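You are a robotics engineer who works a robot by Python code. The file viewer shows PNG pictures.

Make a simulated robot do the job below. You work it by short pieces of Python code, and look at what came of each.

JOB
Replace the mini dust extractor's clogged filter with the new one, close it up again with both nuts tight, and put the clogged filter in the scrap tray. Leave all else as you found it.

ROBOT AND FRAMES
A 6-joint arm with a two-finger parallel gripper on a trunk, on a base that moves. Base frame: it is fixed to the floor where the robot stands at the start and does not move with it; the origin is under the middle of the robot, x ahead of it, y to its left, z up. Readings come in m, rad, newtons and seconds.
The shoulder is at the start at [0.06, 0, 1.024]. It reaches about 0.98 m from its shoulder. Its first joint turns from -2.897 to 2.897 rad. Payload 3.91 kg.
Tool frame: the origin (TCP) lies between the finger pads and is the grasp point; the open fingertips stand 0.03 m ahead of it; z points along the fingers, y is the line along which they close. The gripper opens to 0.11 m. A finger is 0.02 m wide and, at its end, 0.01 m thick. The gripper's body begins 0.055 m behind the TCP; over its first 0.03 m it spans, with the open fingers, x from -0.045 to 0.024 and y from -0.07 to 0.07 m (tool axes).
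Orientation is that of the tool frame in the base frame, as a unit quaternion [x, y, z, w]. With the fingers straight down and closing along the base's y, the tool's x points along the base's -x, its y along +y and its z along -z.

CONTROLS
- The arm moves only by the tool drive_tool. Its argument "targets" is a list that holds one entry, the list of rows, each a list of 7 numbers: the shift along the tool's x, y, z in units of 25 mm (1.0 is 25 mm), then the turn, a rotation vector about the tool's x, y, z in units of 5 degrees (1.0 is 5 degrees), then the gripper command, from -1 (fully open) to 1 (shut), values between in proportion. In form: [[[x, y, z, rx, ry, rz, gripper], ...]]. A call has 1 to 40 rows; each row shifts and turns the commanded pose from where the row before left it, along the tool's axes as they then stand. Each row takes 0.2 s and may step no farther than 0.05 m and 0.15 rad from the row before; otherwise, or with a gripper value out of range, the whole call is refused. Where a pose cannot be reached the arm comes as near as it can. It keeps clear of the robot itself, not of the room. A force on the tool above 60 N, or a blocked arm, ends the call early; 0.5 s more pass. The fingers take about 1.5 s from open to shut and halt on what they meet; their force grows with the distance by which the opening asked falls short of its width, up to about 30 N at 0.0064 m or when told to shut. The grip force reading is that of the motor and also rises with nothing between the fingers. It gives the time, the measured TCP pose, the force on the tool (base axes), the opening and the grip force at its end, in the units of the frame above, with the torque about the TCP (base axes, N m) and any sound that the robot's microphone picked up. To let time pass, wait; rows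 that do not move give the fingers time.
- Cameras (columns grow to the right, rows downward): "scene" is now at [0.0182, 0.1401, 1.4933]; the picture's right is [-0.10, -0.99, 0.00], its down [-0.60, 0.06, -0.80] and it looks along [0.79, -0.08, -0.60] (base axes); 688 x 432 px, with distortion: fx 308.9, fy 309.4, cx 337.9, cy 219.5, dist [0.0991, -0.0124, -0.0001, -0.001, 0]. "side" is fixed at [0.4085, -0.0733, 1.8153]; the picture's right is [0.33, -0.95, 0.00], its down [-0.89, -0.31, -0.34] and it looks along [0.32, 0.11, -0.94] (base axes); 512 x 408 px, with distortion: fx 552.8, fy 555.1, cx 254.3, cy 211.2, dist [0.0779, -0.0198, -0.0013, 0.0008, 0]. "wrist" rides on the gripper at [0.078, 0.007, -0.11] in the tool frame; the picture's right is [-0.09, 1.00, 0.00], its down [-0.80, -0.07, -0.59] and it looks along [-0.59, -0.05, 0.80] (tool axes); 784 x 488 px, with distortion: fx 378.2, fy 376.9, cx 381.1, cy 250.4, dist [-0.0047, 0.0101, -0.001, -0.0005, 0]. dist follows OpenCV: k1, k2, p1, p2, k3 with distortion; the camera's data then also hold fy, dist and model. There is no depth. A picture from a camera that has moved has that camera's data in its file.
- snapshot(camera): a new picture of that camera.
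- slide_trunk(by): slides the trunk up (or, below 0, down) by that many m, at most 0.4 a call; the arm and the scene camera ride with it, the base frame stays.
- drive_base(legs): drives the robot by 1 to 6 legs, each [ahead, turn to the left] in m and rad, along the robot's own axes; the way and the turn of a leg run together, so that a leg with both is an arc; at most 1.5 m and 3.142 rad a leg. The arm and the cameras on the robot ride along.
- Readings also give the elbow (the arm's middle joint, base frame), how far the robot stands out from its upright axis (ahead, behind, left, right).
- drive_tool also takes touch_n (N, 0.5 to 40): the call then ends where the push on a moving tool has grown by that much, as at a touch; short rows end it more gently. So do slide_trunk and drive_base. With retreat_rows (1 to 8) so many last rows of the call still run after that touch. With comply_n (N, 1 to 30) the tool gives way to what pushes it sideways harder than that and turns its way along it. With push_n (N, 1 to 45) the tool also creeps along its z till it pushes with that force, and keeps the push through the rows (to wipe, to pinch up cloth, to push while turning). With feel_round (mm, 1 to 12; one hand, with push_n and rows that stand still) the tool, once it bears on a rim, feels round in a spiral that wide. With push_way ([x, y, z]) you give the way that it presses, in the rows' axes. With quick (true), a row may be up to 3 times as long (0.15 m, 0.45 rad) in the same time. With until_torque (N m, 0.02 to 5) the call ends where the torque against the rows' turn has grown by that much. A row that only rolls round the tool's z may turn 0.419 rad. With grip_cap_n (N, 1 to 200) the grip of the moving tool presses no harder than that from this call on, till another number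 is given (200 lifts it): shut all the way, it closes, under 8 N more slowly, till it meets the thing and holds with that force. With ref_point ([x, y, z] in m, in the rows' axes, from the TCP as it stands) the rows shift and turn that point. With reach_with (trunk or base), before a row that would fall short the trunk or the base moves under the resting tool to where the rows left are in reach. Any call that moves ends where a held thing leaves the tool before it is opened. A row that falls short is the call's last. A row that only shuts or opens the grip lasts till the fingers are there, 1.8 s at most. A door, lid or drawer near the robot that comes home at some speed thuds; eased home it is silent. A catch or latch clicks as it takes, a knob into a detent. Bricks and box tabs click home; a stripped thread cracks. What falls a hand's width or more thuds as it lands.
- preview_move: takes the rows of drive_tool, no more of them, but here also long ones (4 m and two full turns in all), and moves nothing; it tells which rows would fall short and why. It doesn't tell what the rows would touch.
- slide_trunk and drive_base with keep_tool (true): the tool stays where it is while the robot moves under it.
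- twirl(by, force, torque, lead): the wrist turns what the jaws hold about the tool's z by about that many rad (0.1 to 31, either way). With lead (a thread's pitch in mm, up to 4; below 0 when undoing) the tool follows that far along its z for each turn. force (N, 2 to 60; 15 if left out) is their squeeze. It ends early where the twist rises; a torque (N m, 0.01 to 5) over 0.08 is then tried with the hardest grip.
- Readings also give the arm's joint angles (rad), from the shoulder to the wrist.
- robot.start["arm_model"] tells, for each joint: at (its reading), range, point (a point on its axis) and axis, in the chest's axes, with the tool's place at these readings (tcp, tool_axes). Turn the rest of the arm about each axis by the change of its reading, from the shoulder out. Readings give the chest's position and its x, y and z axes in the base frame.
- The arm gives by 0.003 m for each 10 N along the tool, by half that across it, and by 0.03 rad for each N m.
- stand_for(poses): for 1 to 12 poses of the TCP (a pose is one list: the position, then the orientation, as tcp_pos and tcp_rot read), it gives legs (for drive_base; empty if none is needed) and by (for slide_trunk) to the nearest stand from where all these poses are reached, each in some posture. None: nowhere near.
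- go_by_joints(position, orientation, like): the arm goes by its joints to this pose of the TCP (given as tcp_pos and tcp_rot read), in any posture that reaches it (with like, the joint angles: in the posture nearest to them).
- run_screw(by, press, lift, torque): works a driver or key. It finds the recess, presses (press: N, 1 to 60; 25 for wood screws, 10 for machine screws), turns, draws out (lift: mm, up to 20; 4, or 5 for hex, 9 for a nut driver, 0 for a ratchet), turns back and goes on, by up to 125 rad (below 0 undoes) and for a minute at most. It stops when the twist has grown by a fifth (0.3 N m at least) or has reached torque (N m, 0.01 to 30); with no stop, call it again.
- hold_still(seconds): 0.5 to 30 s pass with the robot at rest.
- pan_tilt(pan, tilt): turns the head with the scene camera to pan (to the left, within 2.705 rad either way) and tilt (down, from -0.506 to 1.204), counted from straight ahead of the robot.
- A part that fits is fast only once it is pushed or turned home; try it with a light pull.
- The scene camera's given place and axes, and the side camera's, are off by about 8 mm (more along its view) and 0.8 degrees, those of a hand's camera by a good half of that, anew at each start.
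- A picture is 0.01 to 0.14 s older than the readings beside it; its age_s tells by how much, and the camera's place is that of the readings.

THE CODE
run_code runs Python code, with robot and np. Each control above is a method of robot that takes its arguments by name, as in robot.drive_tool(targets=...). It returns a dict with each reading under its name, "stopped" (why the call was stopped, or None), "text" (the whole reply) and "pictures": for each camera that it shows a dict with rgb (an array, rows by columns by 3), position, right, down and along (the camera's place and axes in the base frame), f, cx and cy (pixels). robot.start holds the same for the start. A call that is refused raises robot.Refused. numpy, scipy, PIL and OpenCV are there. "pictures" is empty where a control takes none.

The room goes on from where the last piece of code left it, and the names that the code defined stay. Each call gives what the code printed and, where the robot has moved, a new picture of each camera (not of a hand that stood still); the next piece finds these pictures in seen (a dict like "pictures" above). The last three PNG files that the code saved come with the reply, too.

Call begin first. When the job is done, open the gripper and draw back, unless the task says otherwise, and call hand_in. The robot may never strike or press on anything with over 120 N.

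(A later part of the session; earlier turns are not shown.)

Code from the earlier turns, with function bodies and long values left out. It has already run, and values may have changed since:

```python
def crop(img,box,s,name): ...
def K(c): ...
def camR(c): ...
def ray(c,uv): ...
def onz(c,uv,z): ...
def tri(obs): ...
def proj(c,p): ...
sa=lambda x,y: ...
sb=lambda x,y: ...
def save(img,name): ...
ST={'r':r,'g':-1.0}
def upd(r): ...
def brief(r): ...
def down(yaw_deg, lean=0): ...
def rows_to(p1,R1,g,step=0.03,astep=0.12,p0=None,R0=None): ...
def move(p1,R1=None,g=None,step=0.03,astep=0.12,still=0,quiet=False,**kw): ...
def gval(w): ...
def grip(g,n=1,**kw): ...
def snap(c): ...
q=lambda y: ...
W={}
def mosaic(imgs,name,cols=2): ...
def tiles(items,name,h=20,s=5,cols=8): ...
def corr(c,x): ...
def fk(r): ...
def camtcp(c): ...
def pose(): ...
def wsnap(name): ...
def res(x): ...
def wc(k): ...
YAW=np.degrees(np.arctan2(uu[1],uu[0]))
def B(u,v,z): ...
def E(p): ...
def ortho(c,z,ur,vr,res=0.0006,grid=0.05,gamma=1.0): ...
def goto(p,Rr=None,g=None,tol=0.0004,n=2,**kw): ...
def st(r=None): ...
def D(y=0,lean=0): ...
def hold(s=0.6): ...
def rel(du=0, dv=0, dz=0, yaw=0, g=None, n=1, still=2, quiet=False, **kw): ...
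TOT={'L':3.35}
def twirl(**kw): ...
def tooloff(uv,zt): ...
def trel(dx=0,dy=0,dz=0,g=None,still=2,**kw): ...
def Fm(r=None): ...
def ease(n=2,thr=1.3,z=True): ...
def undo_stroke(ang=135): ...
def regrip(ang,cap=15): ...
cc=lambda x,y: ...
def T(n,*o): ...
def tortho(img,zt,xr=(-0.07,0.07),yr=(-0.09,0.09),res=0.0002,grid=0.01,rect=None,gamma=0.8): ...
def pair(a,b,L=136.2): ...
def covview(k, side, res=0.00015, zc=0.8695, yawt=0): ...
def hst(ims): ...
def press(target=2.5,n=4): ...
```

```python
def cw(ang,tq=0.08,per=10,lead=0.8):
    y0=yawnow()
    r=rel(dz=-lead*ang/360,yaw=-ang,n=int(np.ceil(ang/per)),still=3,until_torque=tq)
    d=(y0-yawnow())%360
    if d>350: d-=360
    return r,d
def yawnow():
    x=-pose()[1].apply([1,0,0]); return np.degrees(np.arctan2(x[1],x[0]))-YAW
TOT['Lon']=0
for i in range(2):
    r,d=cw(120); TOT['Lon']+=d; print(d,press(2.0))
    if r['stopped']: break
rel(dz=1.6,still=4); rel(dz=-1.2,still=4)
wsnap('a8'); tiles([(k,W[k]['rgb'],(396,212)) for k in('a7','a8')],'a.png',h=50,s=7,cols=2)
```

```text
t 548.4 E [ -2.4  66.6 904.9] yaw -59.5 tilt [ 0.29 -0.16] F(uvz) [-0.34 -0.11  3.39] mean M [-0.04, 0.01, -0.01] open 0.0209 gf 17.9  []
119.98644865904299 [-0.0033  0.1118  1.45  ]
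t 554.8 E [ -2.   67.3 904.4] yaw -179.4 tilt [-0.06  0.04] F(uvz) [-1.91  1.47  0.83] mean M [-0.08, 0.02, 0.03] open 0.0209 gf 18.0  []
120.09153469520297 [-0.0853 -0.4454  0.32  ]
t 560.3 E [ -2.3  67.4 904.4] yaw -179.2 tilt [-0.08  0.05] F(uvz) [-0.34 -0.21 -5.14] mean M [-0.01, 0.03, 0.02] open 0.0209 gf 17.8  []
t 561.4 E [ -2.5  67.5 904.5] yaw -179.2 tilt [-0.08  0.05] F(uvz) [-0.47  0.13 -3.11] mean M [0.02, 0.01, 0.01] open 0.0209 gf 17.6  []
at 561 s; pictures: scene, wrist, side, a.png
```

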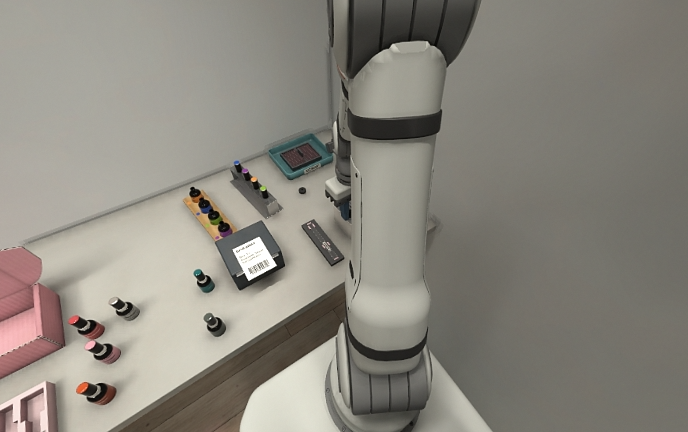

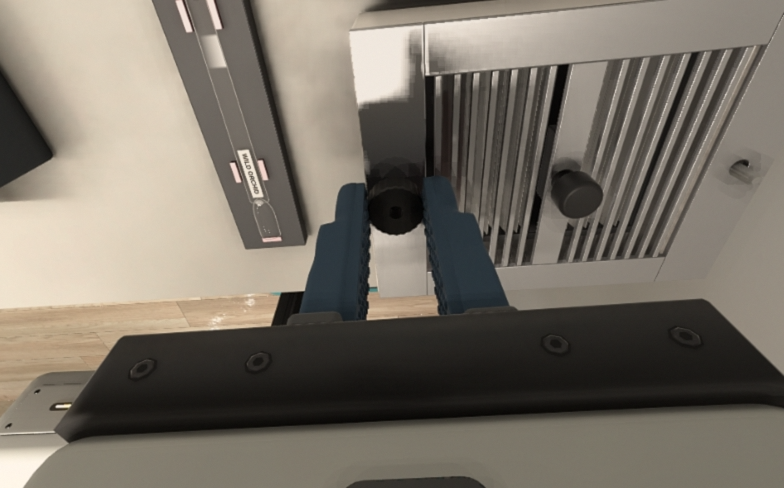

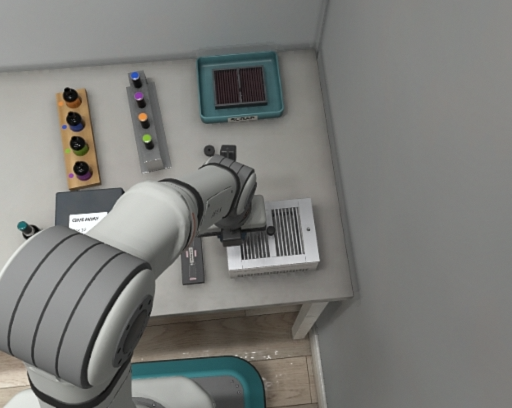

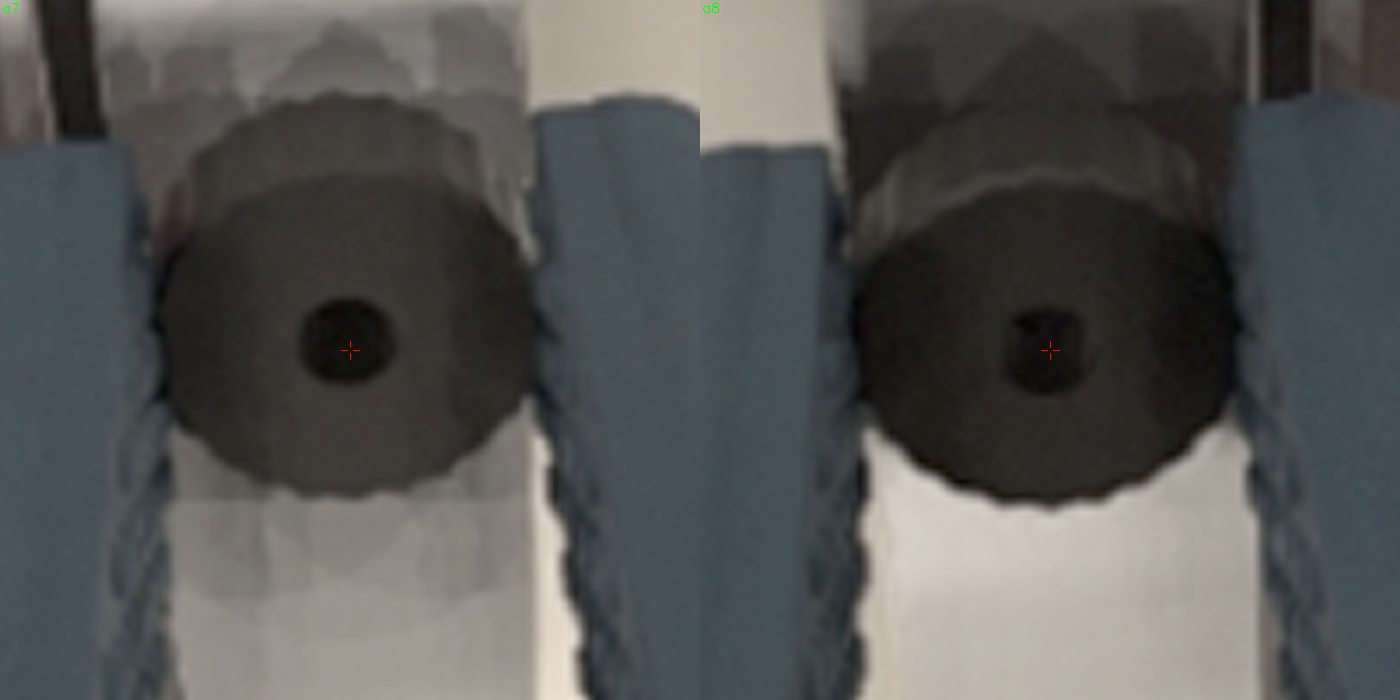

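```python
print(ease())
def run_down(key,y_hi,stroke,maxn,tq=0.07):
    for k in range(maxn):
        regrip(y_hi-((yawnow()-y_hi+1)%360-360+y_hi-1) if False else (y_hi-yawnow())%360,cap=20); ease(n=3)
        left=stroke
        while left>1:
            a=min(left,120); r,d=cw(a,tq=tq); TOT[key]+=d; left-=a
            if r['stopped']: print('total',TOT[key]); return True
            ease()
        print('total',TOT[key])
    return False
done=run_down('Lon',60,240,3)
wsnap('a9'); tiles([(k,W[k]['rgb'],(396,212)) for k in('a9',)],'a.png',h=50,s=7,cols=1)
```

```text
[-1.0583 -0.0714  0.58  ]
t 576.0 E [ -1.3  67.5 904.3] yaw -60.1 tilt [0.18 0.24] F(uvz) [-0.16  4.17 -0.54] mean M [0.09, -0.03, 0.0] open 0.0195 gf 17.9  []
t 581.3 E [ -1.8  68.3 903.3] yaw -180.3 tilt [ 0.03 -0.11] F(uvz) [-1.52 -1.69  0.35] mean M [0.03, -0.02, -0.04] open 0.0195 gf 17.3  []
total 480.1248345599266
t 597.2 E [ -3.6  68.6 903.7] yaw -60.5 tilt [0.26 0.16] F(uvz) [1.72 3.15 0.56] mean M [0.02, 0.05, 0.02] open 0.0209 gf 17.6  []
t 601.8 E [ -2.3  68.5 904. ] yaw -180.2 tilt [-0.    0.08] F(uvz) [-0.62 -0.08 -1.99] mean M [-0.03, 0.0, -0.02] open 0.0209 gf 16.8  []
total 720.691850483046
t 614.7 E [ -2.6  67.6 904.2] yaw -60.0 tilt [ 0.17 -0.09] F(uvz) [-0.28  0.25 -0.05] mean M [0.08, -0.06, -0.03] open 0.0209 gf 17.3  []
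t 617.8 E [ -2.7  68.5 903.3] yaw -180.1 tilt [-0.12  0.07] F(uvz) [-0.33  0.67  0.  ] mean M [0.05, -0.02, -0.04] open 0.0209 gf 17.4  []
total 960.703790907152
at 618 s; pictures: scene, wrist, side, a.png
```

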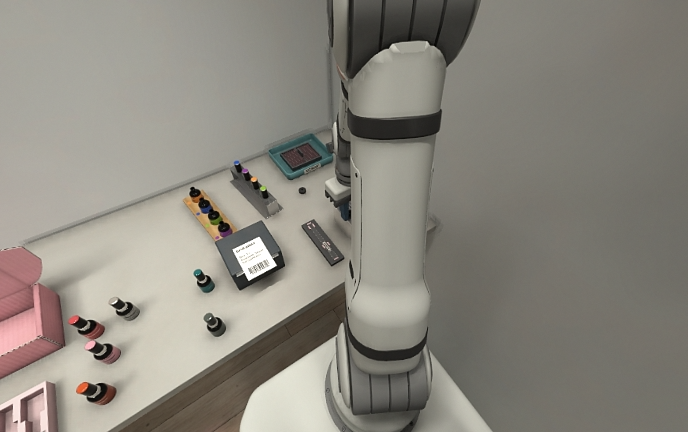

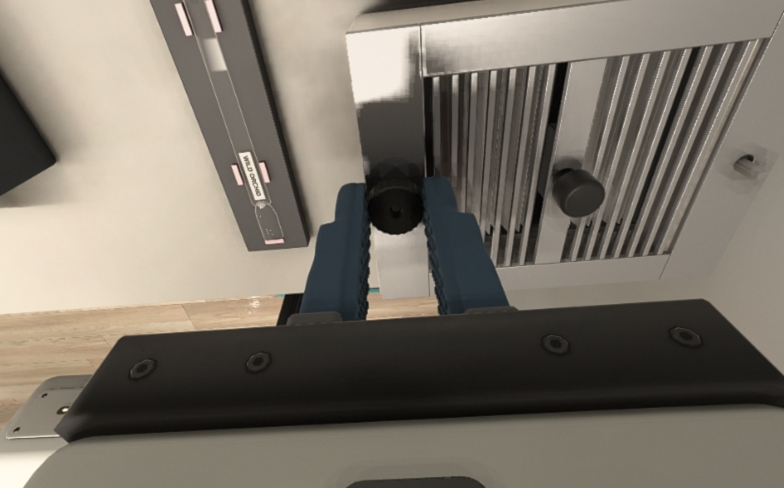

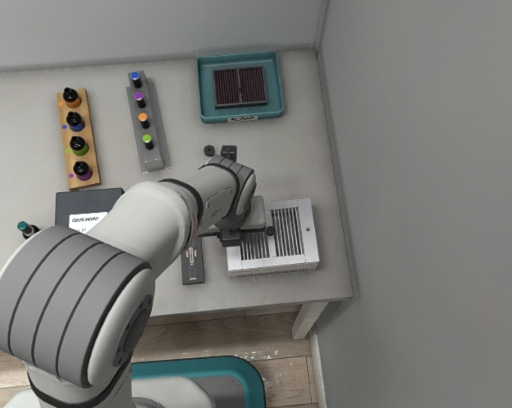

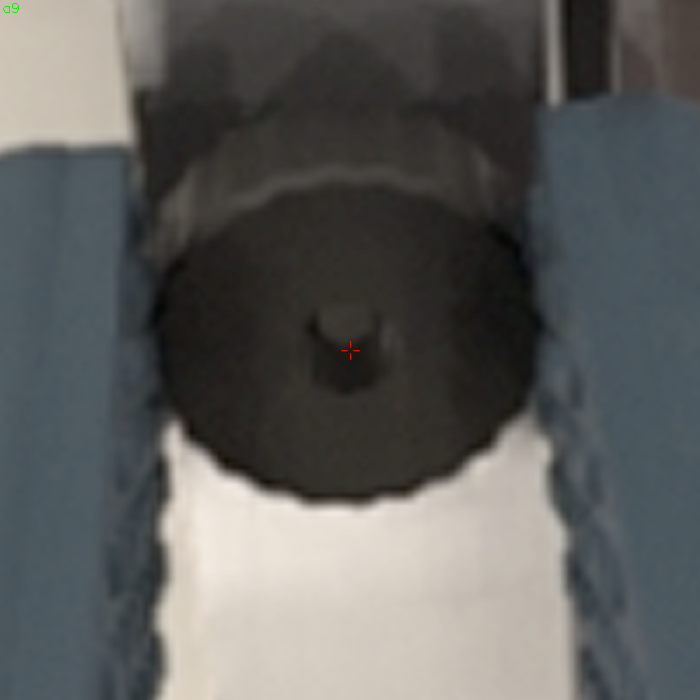

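```python
regrip(240,cap=200); print(ease(n=3))
for i in range(4):
    r,d=cw(60,tq=0.06,per=3); TOT['Lon']+=d
    if r['stopped']: break
    ease()
print(TOT['Lon']); print(r['text'].split('\n')[-1]); hold(); hold()
```

```text
[-0.8881  0.5331 -0.02  ]
t 630.3 E [ -2.   68.1 904.4] yaw -0.2 tilt [ 0.24 -0.22] F(uvz) [2.15 3.23 0.58] mean M [-0.06, 0.05, -0.01] open 0.0194 gf 29.9  []
t 637.6 E [ -2.5  68.6 903.4] yaw -43.3 tilt [ 0.11 -0.23] F(uvz) [-0.66 -0.24  0.3 ]  M [-0.01, -0.03, -0.05] open 0.0194 gf 29.6 stopped in row 15: the torque grew by the amount asked; the commanded pose is now the measured one []
1064.0146419114326
stopped in row 15: the torque grew by the amount asked; the commanded pose is now the measured one
t 638.2 E [ -2.5  68.6 903.4] yaw -43.3 tilt [ 0.11 -0.23] F(uvz) [ 0.01 -0.39  0.53] mean M [-0.02, 0.0, -0.03] open 0.0194 gf 30.0  []
t 638.8 E [ -2.5  68.6 903.4] yaw -43.3 tilt [ 0.11 -0.23] F(uvz) [-0.17  0.04  0.68] mean M [0.04, 0.0, 0.02] open 0.0194 gf 30.3  []
at 639 s; pictures: scene, wrist, side
```

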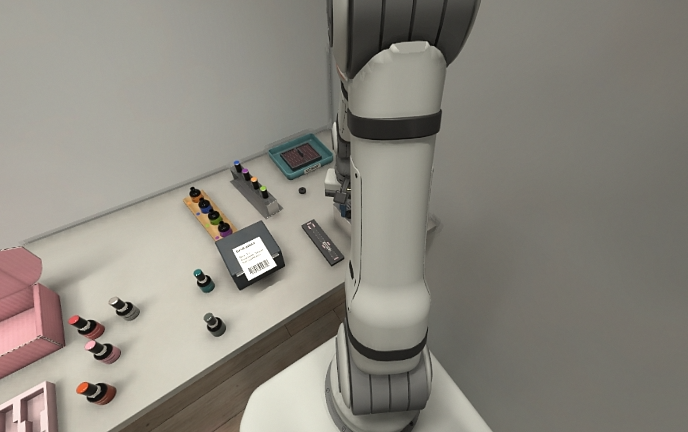

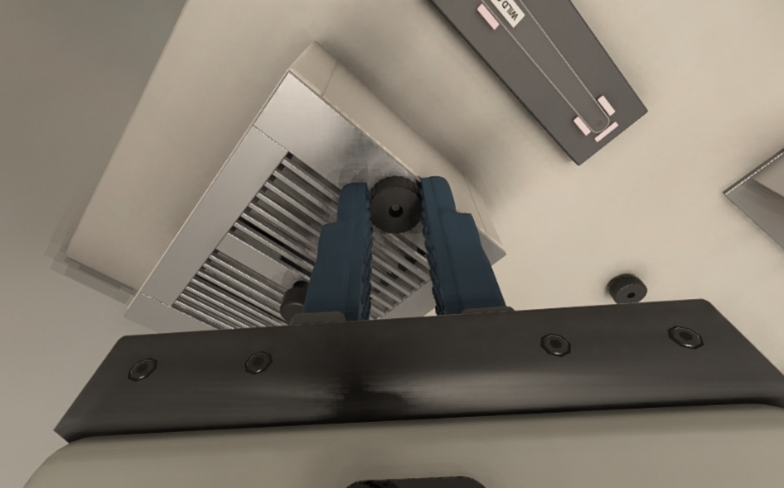

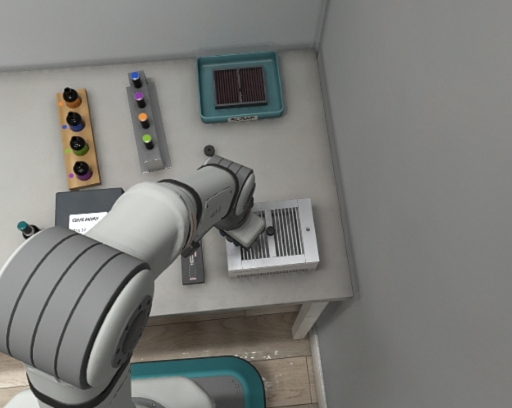

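```python
def Mz(n=4):
    m=[ST['r']['moment'][2]]
    for i in range(n-1):
        r=upd(robot.drive_tool(targets=[[[0,0,0,0,0,0,float(ST['g'])]]*2])); m.append(r['moment'][2])
    return float(np.mean(m))
def creep(step,n,limit):
    for i in range(n):
        r=rel(yaw=-step,still=2,quiet=True); m=Mz(); print('yaw %.1f Mz %.3f'%(yawnow(),m),Fm().round(1),[l for l in r['text'].split('\n') if 'sound' in l or 'hear' in l])
        if m>limit: break
    return m
creep(2,14,0.10)
wsnap('a10'); tiles([(k,W[k]['rgb'],(396,212)) for k in('a10','n2')],'a.png',h=50,s=7,cols=2)
```

```text
yaw -45.2 Mz 0.033 [-0.2  0.   0.9] []
yaw -47.1 Mz 0.030 [-0.  -0.1  0.9] []
yaw -49.1 Mz 0.013 [-0.2 -0.   0.6] []
yaw -51.0 Mz 0.043 [0.1 0.2 0.8] []
yaw -53.1 Mz 0.028 [-2.7  1.5  0.9] []
yaw -55.0 Mz 0.037 [-1.  -0.3  1.1] []
yaw -56.9 Mz 0.033 [-0.2 -0.2  0.8] []
yaw -59.3 Mz 0.033 [ 0.1 -0.1  0.9] []
yaw -61.2 Mz 0.018 [ 0.3 -0.3  0.5] []
yaw -63.2 Mz 0.045 [-2.  -2.6  0.8] []
yaw -65.1 Mz 0.050 [ 0.1 -0.2  0.5] []
yaw -67.0 Mz 0.037 [-0.2 -0.   0.5] []
yaw -69.0 Mz 0.033 [-0.3 -0.1  0.5] []
yaw -71.0 Mz 0.042 [ 0.1 -0.4  0.9] []
at 670 s; pictures: scene, wrist, side, a.png
```

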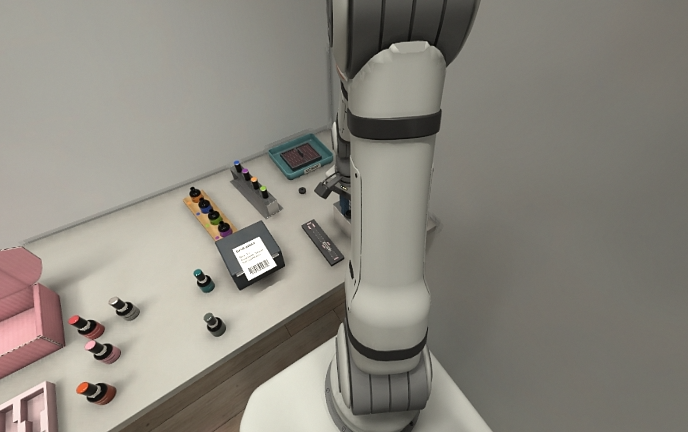

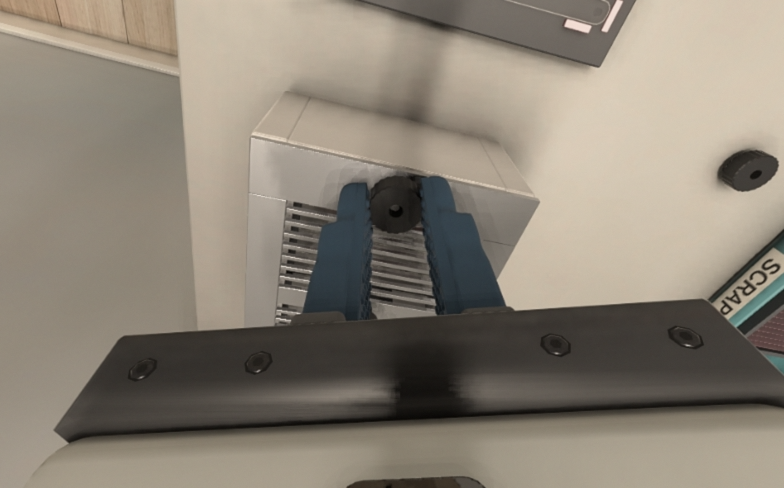

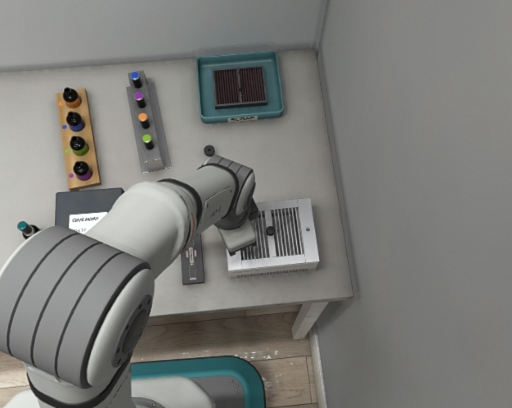

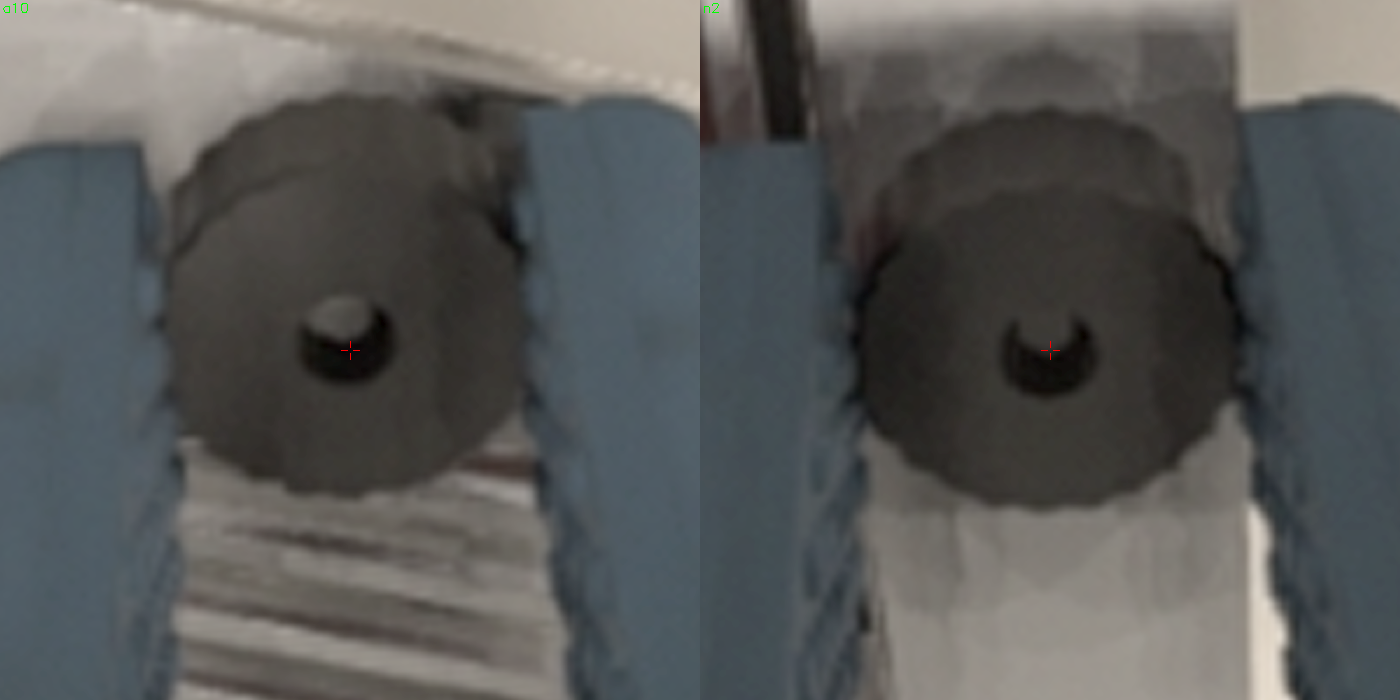

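```python
TOT['Lon']+=27.7
y0=yawnow(); creep(3,22,0.09); TOT['Lon']+=(y0-yawnow())%360; print(TOT)
wsnap('a11'); tiles([(k,W[k]['rgb'],(396,212)) for k in('a11','n2')],'a.png',h=50,s=7,cols=2)
```

```text
yaw -74.0 Mz 0.025 [-0.4  0.1  0.6] []
yaw -77.0 Mz 0.022 [-0.4  0.   0.4] []
yaw -79.9 Mz 0.058 [-0.1 -0.1  0.5] []
yaw -83.2 Mz 0.065 [-0.1 -0.3  0.7] []
yaw -86.1 Mz 0.020 [-0.4  0.3  1. ] []
yaw -89.0 Mz 0.040 [-2.1 -2.9  1. ] []
yaw -92.1 Mz 0.042 [-1.8 -2.6  0.5] []
yaw -95.0 Mz 0.050 [-1.7 -3.   0.5] []
yaw -97.9 Mz 0.050 [-1.7 -3.7  0.5] []
yaw -100.9 Mz 0.050 [-0.4  0.   0.5] []
yaw -103.9 Mz 0.055 [-0.1 -0.4  0.4] []
yaw -107.2 Mz 0.070 [ 0.3 -0.9  0.3] []
yaw -109.9 Mz 0.058 [-0.3 -0.1  0.8] []
yaw -113.2 Mz 0.068 [-2.7  1.7  0.8] []
yaw -116.0 Mz 0.048 [0.  0.5 0.7] []
yaw -119.1 Mz 0.053 [-0.1 -0.1  1. ] []
yaw -122.0 Mz 0.053 [-0.1  0.   0.8] []
yaw -124.8 Mz 0.055 [-0.2  0.2  0.7] []
yaw -128.0 Mz 0.062 [-0.1 -0.1  0.7] []
yaw -131.0 Mz 0.062 [-0.4 -0.3  0. ] []
yaw -133.8 Mz 0.068 [ 0.1 -0.3  0.8] []
yaw -137.0 Mz 0.093 [-2.5  1.2  1. ] []
{'L': 3.35, 'Lon': np.float64(1157.7589140286134)}
at 718 s; pictures: scene, wrist, side, a.png
```

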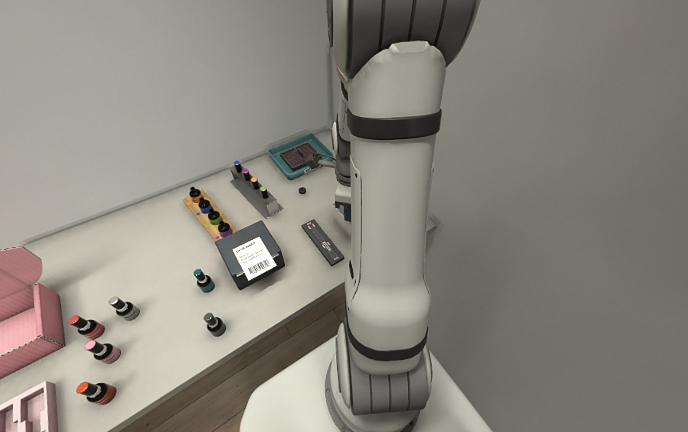

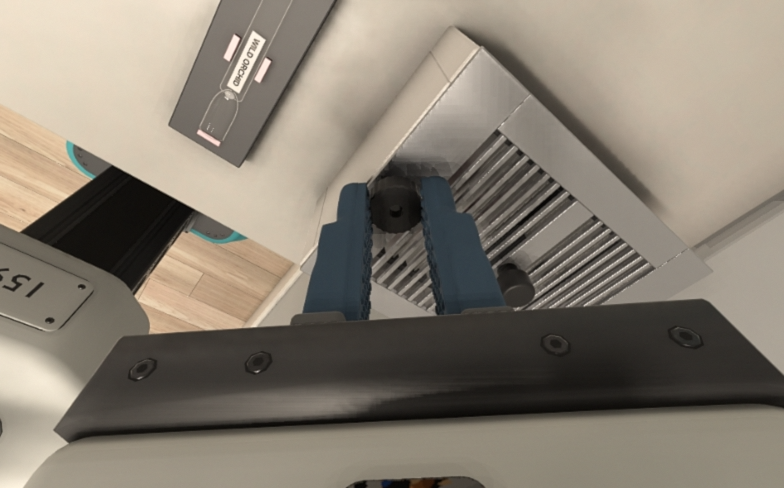

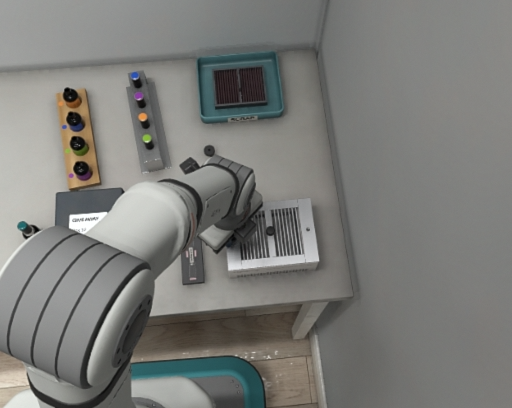

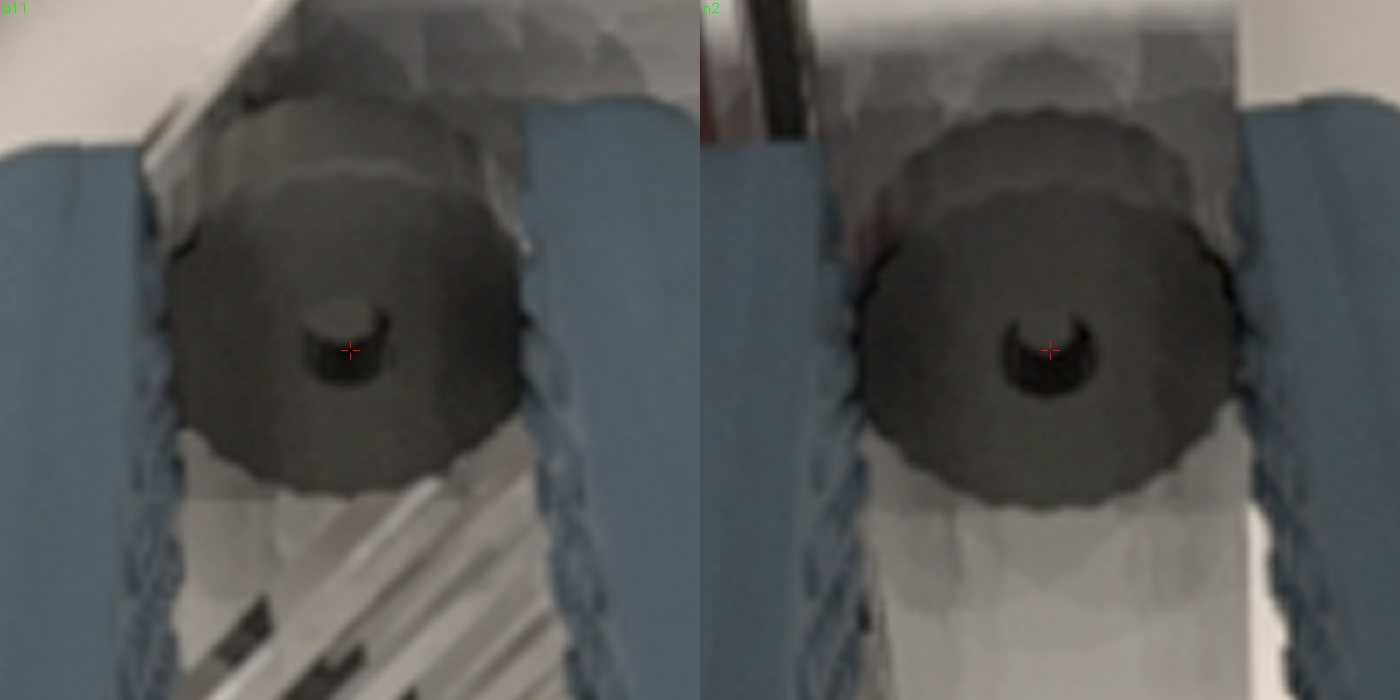

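```python
y0=yawnow(); creep(4,13,0.14); TOT['Lon']+=(y0-yawnow())%360; print(TOT)
wsnap('a12'); tiles([(k,W[k]['rgb'],(396,212)) for k in('a12','r2')],'a.png',h=50,s=7,cols=2)
```

```text
yaw -141.2 Mz 0.112 [-0.1  0.2  0.6] []
yaw -145.2 Mz 0.055 [-0.8 -0.1  0.1] []
yaw -149.2 Mz 0.068 [ 2.4 -0.5 -0. ] []
yaw -152.9 Mz 0.105 [-0.8  0.5  0.1] []
yaw -157.1 Mz 0.055 [ 1.8 -1.4  0.2] []
yaw -161.0 Mz 0.090 [-0.1 -0.1 -0.2] []
yaw -165.1 Mz 0.090 [ 1.3  2.7 -0.3] []
yaw -169.0 Mz 0.093 [ 1.7  3.2 -0. ] []
yaw -173.2 Mz 0.083 [ 1.4  3.6 -0.1] []
yaw -177.1 Mz 0.048 [-0.5  1.3 -1.4] []
yaw -181.0 Mz 0.095 [-0.5  0.5  0.3] []
yaw -184.9 Mz 0.090 [-0.3 -0.3 -0.1] []
yaw -189.2 Mz 0.058 [0.9 3.1 0.2] []
{'L': 3.35, 'Lon': np.float64(1209.9181510666622)}
at 748 s; pictures: scene, wrist, side, a.png
```

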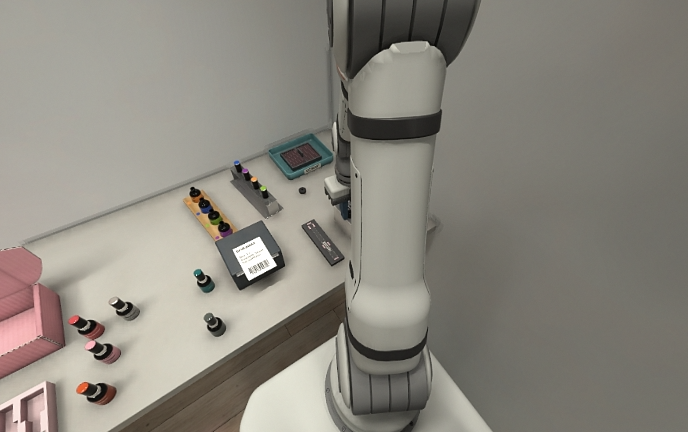

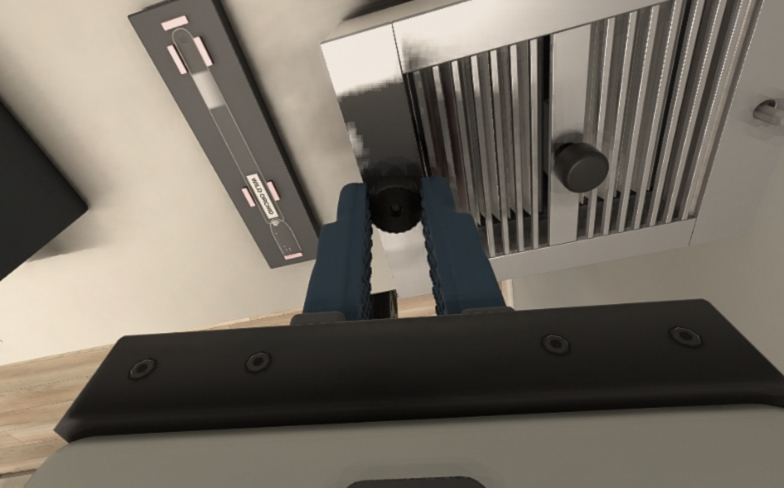

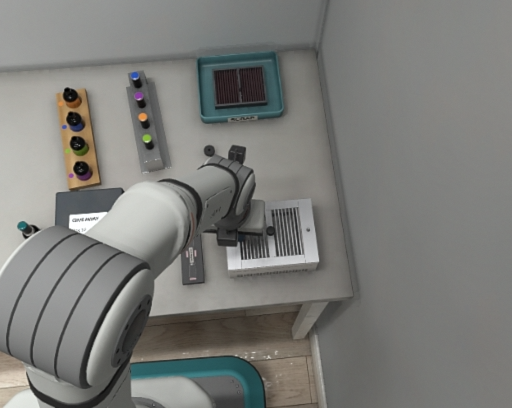

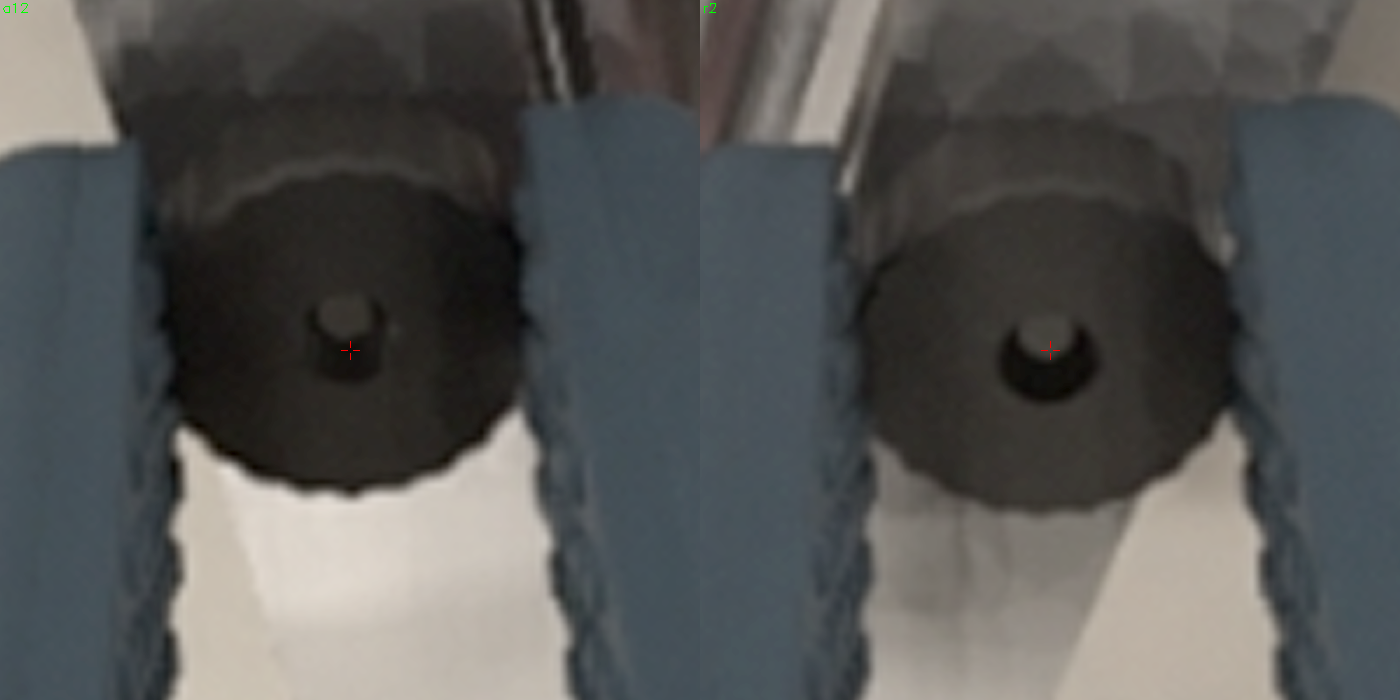

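```python
regrip(190,cap=200); print(ease(n=3)); wsnap('a13')
y0=yawnow(); creep(6,18,0.17); TOT['Lon']+=(y0-yawnow())%360; print(TOT)
wsnap('a14'); tiles([(k,W[k]['rgb'],(396,212)) for k in('a13','n2','a14')],'a.png',h=35,s=8,cols=3)
```

```text
[-0.0723  0.1768  0.16  ]
yaw -5.0 Mz -0.022 [ 0.4 -0.2  0.6] []
yaw -11.1 Mz 0.097 [ 0.1 -0.3  0.4] []
yaw -17.0 Mz 0.105 [-0.  -0.3  0.3] []
yaw -23.3 Mz 0.127 [ 2.3 -1.6  0.6] []
yaw -29.2 Mz 0.105 [ 2.4 -1.4  0.6] []
yaw -35.2 Mz 0.118 [ 2.6 -1.9  0.7] []
yaw -41.1 Mz 0.113 [-0.3 -0.1  3.5] []
yaw -46.9 Mz 0.100 [ 0.1 -0.3  3.5] []
yaw -53.3 Mz 0.128 [2.6 2.8 3.5] []
yaw -59.1 Mz 0.138 [ 0.6 -0.7  3.6] []
yaw -65.0 Mz 0.145 [ 0.2 -0.6  3.6] []
yaw -71.2 Mz 0.135 [ 1.1 -0.3  3.9] []
yaw -77.0 Mz 0.155 [2.3 2.3 1.4] []
yaw -83.3 Mz 0.120 [-0.1  0.7  0.2] []
yaw -89.0 Mz 0.128 [ 0.1 -0.1  0.5] []
yaw -95.2 Mz 0.137 [-0.   0.1  0.4] []
yaw -101.0 Mz 0.113 [-0.2 -0.2  0.5] []
yaw -107.3 Mz 0.055 [ 2.7 -1.7  0.9] []
{'L': 3.35, 'Lon': np.float64(1317.928568970132)}
at 795 s; pictures: scene, wrist, side, a.png
```

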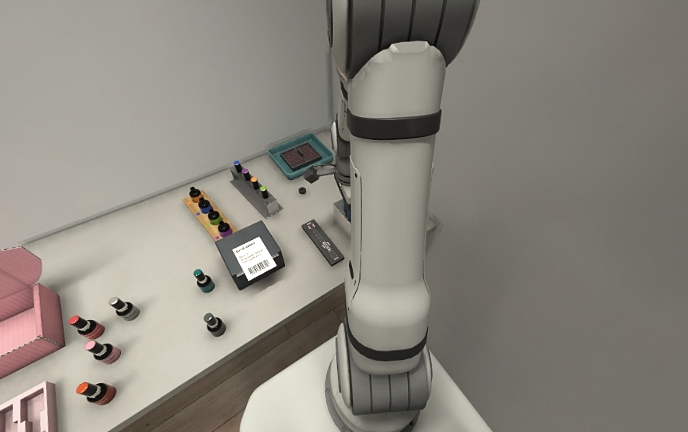

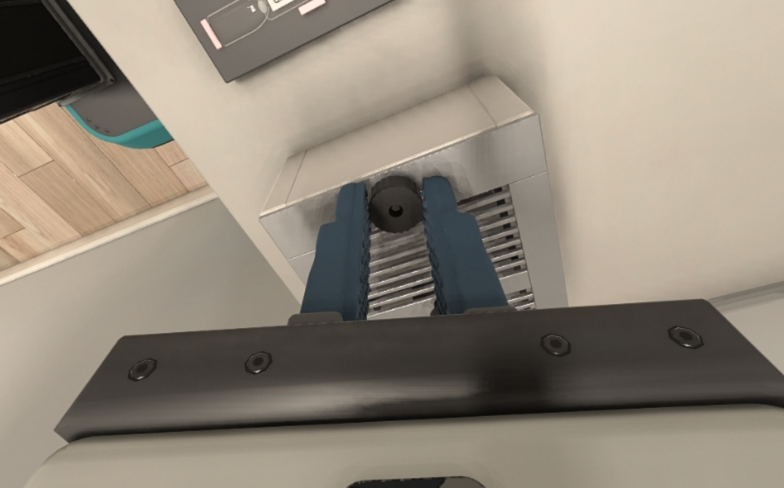

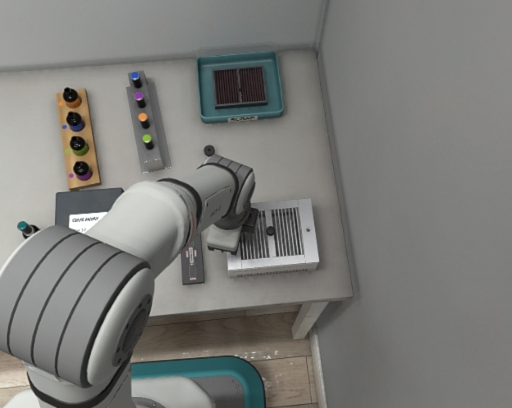

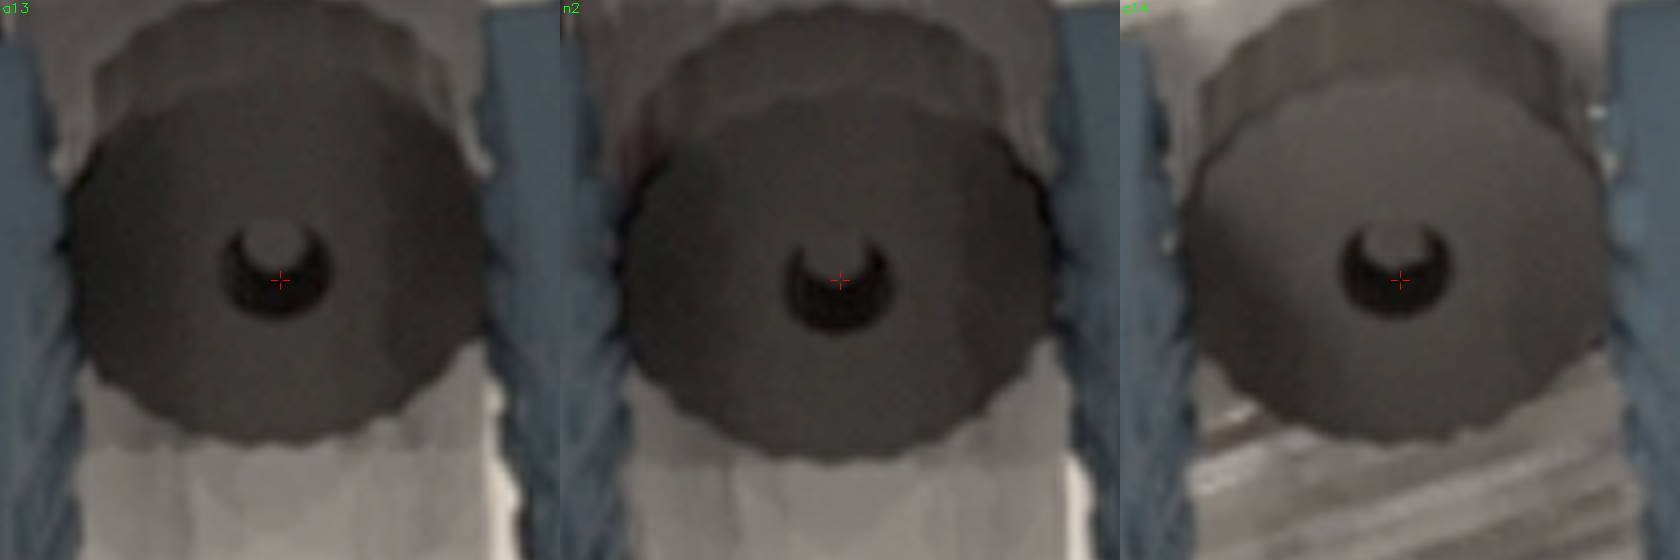

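```python
SND=[]
_upd=upd
def upd(r):
    known=('t:','tcp_pos','tcp_rot','wrist_force','moment','opening','grasp_force','joint angles','elbow','trunk travel','robot x','stands out','chest','head pan','mean force','joints allow','stopped')
    ex=[l for l in r['text'].split('\n') if l and not l.startswith(known)]
    if ex: SND.append((r.get('t'),ex)); print('!!',ex)
    return _upd(r)
y0=yawnow(); creep(2.5,4,0.19); TOT['Lon']+=(y0-yawnow())%360; print(TOT)
```

```text
yaw -109.6 Mz 0.073 [ 2.6 -0.7  0.5] []
yaw -112.0 Mz 0.022 [0.  0.2 0.6] []
yaw -114.7 Mz -0.005 [-0.2  0.1  0.5] []
yaw -117.3 Mz -0.020 [-0.1  0.5  0.8] []
{'L': 3.35, 'Lon': np.float64(1327.9272324943327)}
at 804 s; pictures: scene, wrist, side
```

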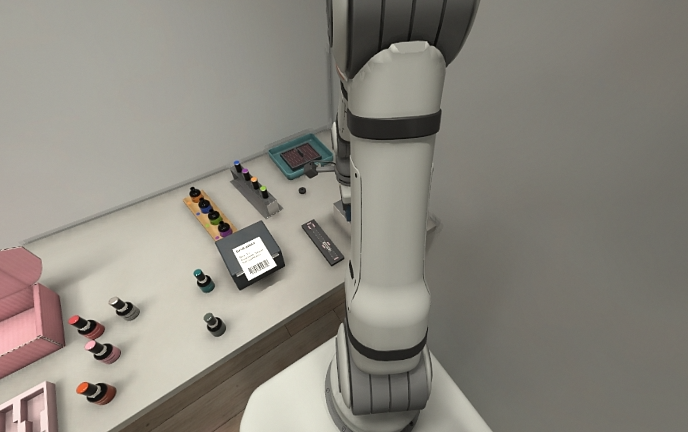

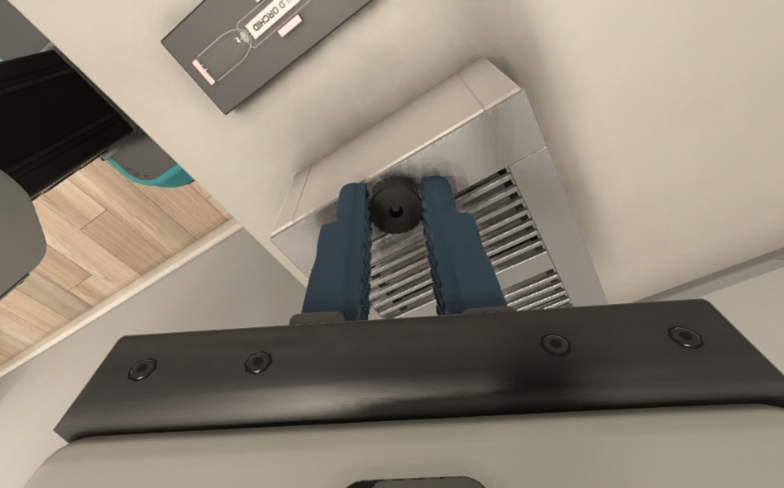

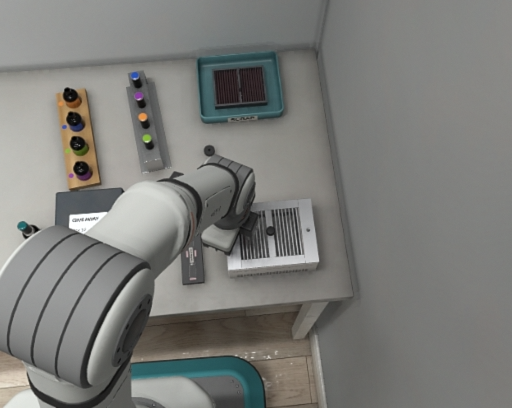

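```python
print(ST['r']['text']); wsnap('a15')
ims=[tortho(W[k]['rgb'],0.0215,(-0.016,0.02),(-0.016,0.016),0.00006,gamma=0.5) for k in('a10','a11','a12','a13','a14','a15')]
mosaic(ims,'a.png',3)
```

```text
t: 803.6
tcp_pos: [0.6698, 0.0609, 0.9026]
tcp_rot: [0.722, 0.692, -0.001, 0.002]
wrist_force: [-0.8, -0.5, 0.0]
mean force: [-0.26, 0.42, 0.82]
moment: [-0.01, 0.01, -0.01]
opening: 0.0201
grasp_force: 30.4
joint angles: [0.475, 0.283, 0.0, 2.283, -0.009, 0.574, 1.553]
elbow: [0.4343, 0.0801, 1.4006]
joints allow a turn about the tool's z of: [1.396, -4.538]
trunk travel left (down, up): [-0.449, 0.161]
robot x, y, heading: [0.2352, 0.0655, 0.407]
stands out: [0.462, 0.26, 0.263, 0.263]
chest position: [0.2333, 0.0632, 1.0241]
chest axes: [[0.918, 0.3966, -0.0001], [-0.3966, 0.918, 0.0], [0.0, 0.0, 1.0]]
head pan, tilt: [-0.548, 0.902]
at 804 s; pictures: a.png
```

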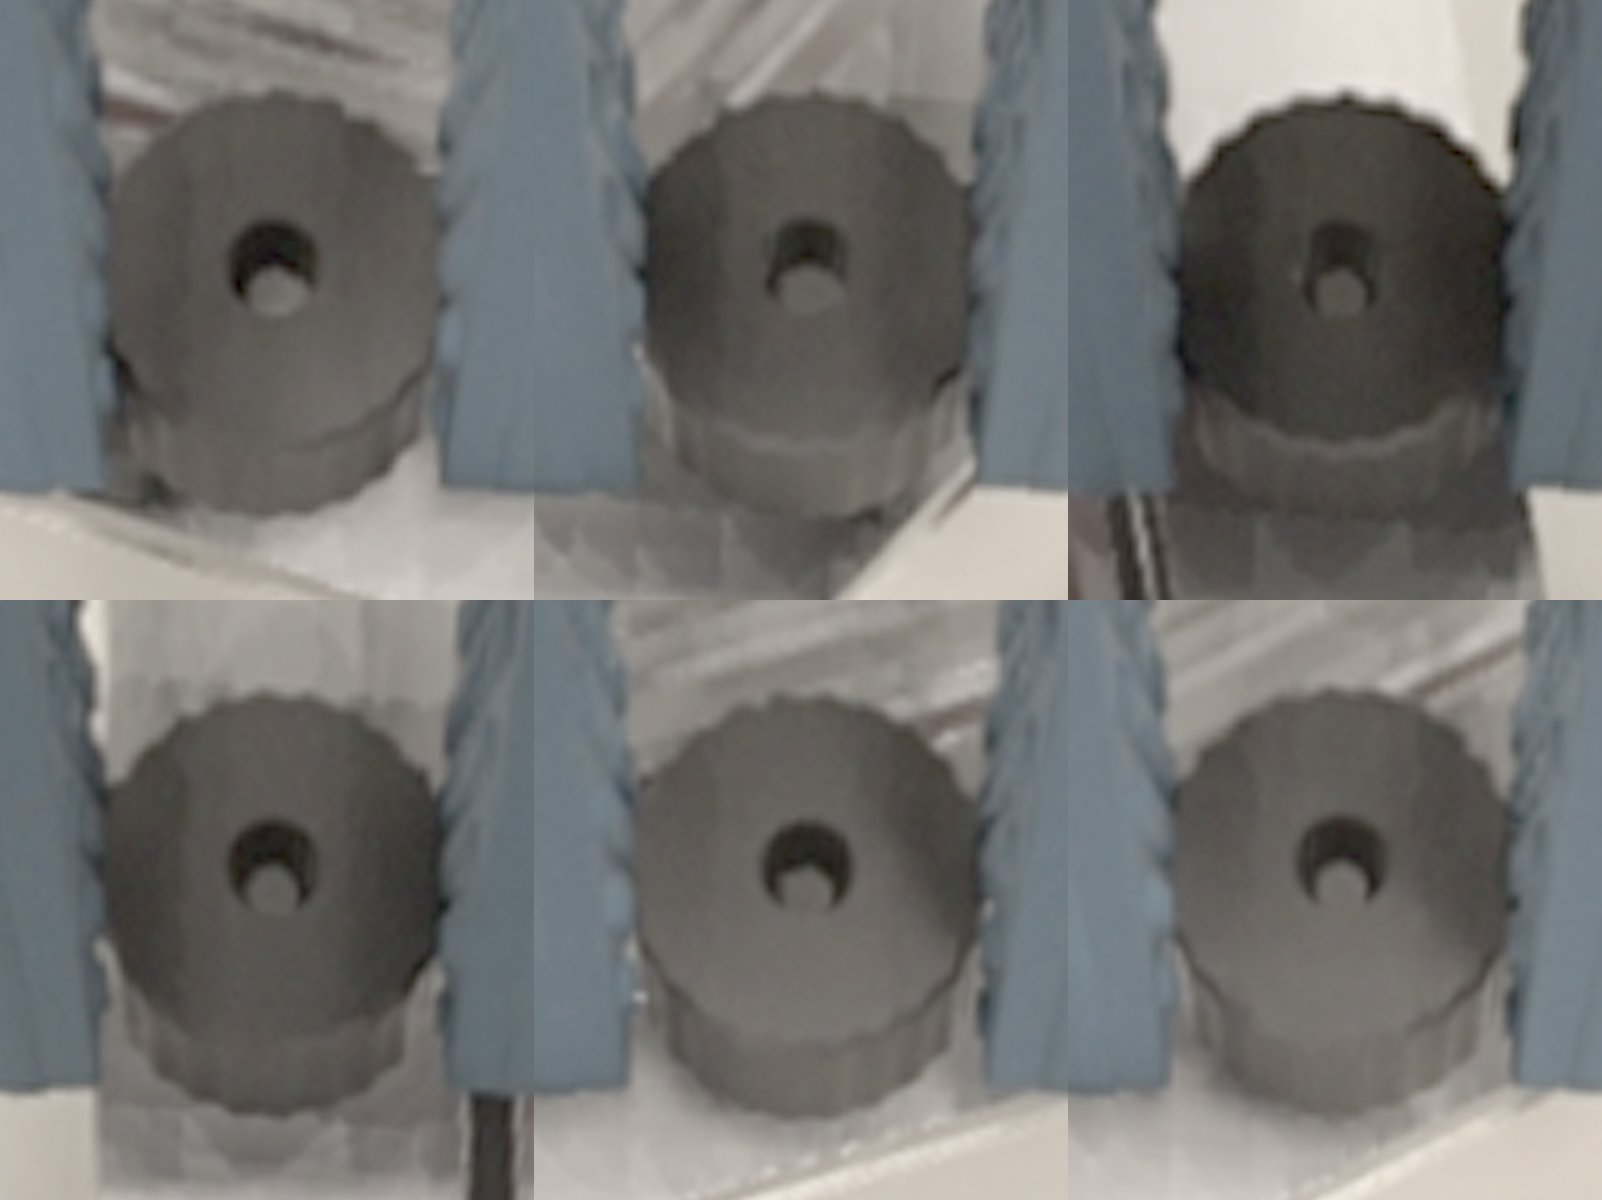

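```python
def creep(step,n,limit):
    for i in range(n):
        r=rel(yaw=-step,still=2,quiet=True); m=Mz(); print('yaw %.1f Mz %.3f open %.4f'%(yawnow(),m,ST['r']['opening']),Fm().round(1))
        if m>limit: break
    return m
y0=yawnow(); creep(2.5,10,0.17); TOT['Lon']+=(y0-yawnow())%360; print(TOT)
wsnap('a16'); mosaic([tortho(W[k]['rgb'],0.0215,(-0.016,0.02),(-0.016,0.016),0.00006,gamma=0.5) for k in('a15','a16')],'a.png',2)
```

```text
yaw -120.0 Mz -0.050 open 0.0201 [-0.4 -0.1  1. ]
yaw -122.0 Mz 0.000 open 0.0194 [-0.2  0.1  0.9]
yaw -124.4 Mz 0.117 open 0.0194 [-0.1 -0.1  0.3]
yaw -127.3 Mz 0.170 open 0.0193 [1.9 3.4 0.3]
yaw -129.6 Mz 0.098 open 0.0193 [-0.6 -0.3  0.5]
yaw -132.0 Mz 0.150 open 0.0194 [-0.2  0.6  0.4]
yaw -134.4 Mz 0.120 open 0.0198 [0.  0.3 0.6]
yaw -137.2 Mz 0.158 open 0.0198 [0.3 0.1 1. ]
yaw -139.5 Mz 0.142 open 0.0203 [0.2 0.8 0.2]
yaw -142.2 Mz 0.165 open 0.0204 [ 2.2 -1.9  0.6]
{'L': 3.35, 'Lon': np.float64(1352.8505449829256)}
at 826 s; pictures: scene, wrist, side, a.png
```

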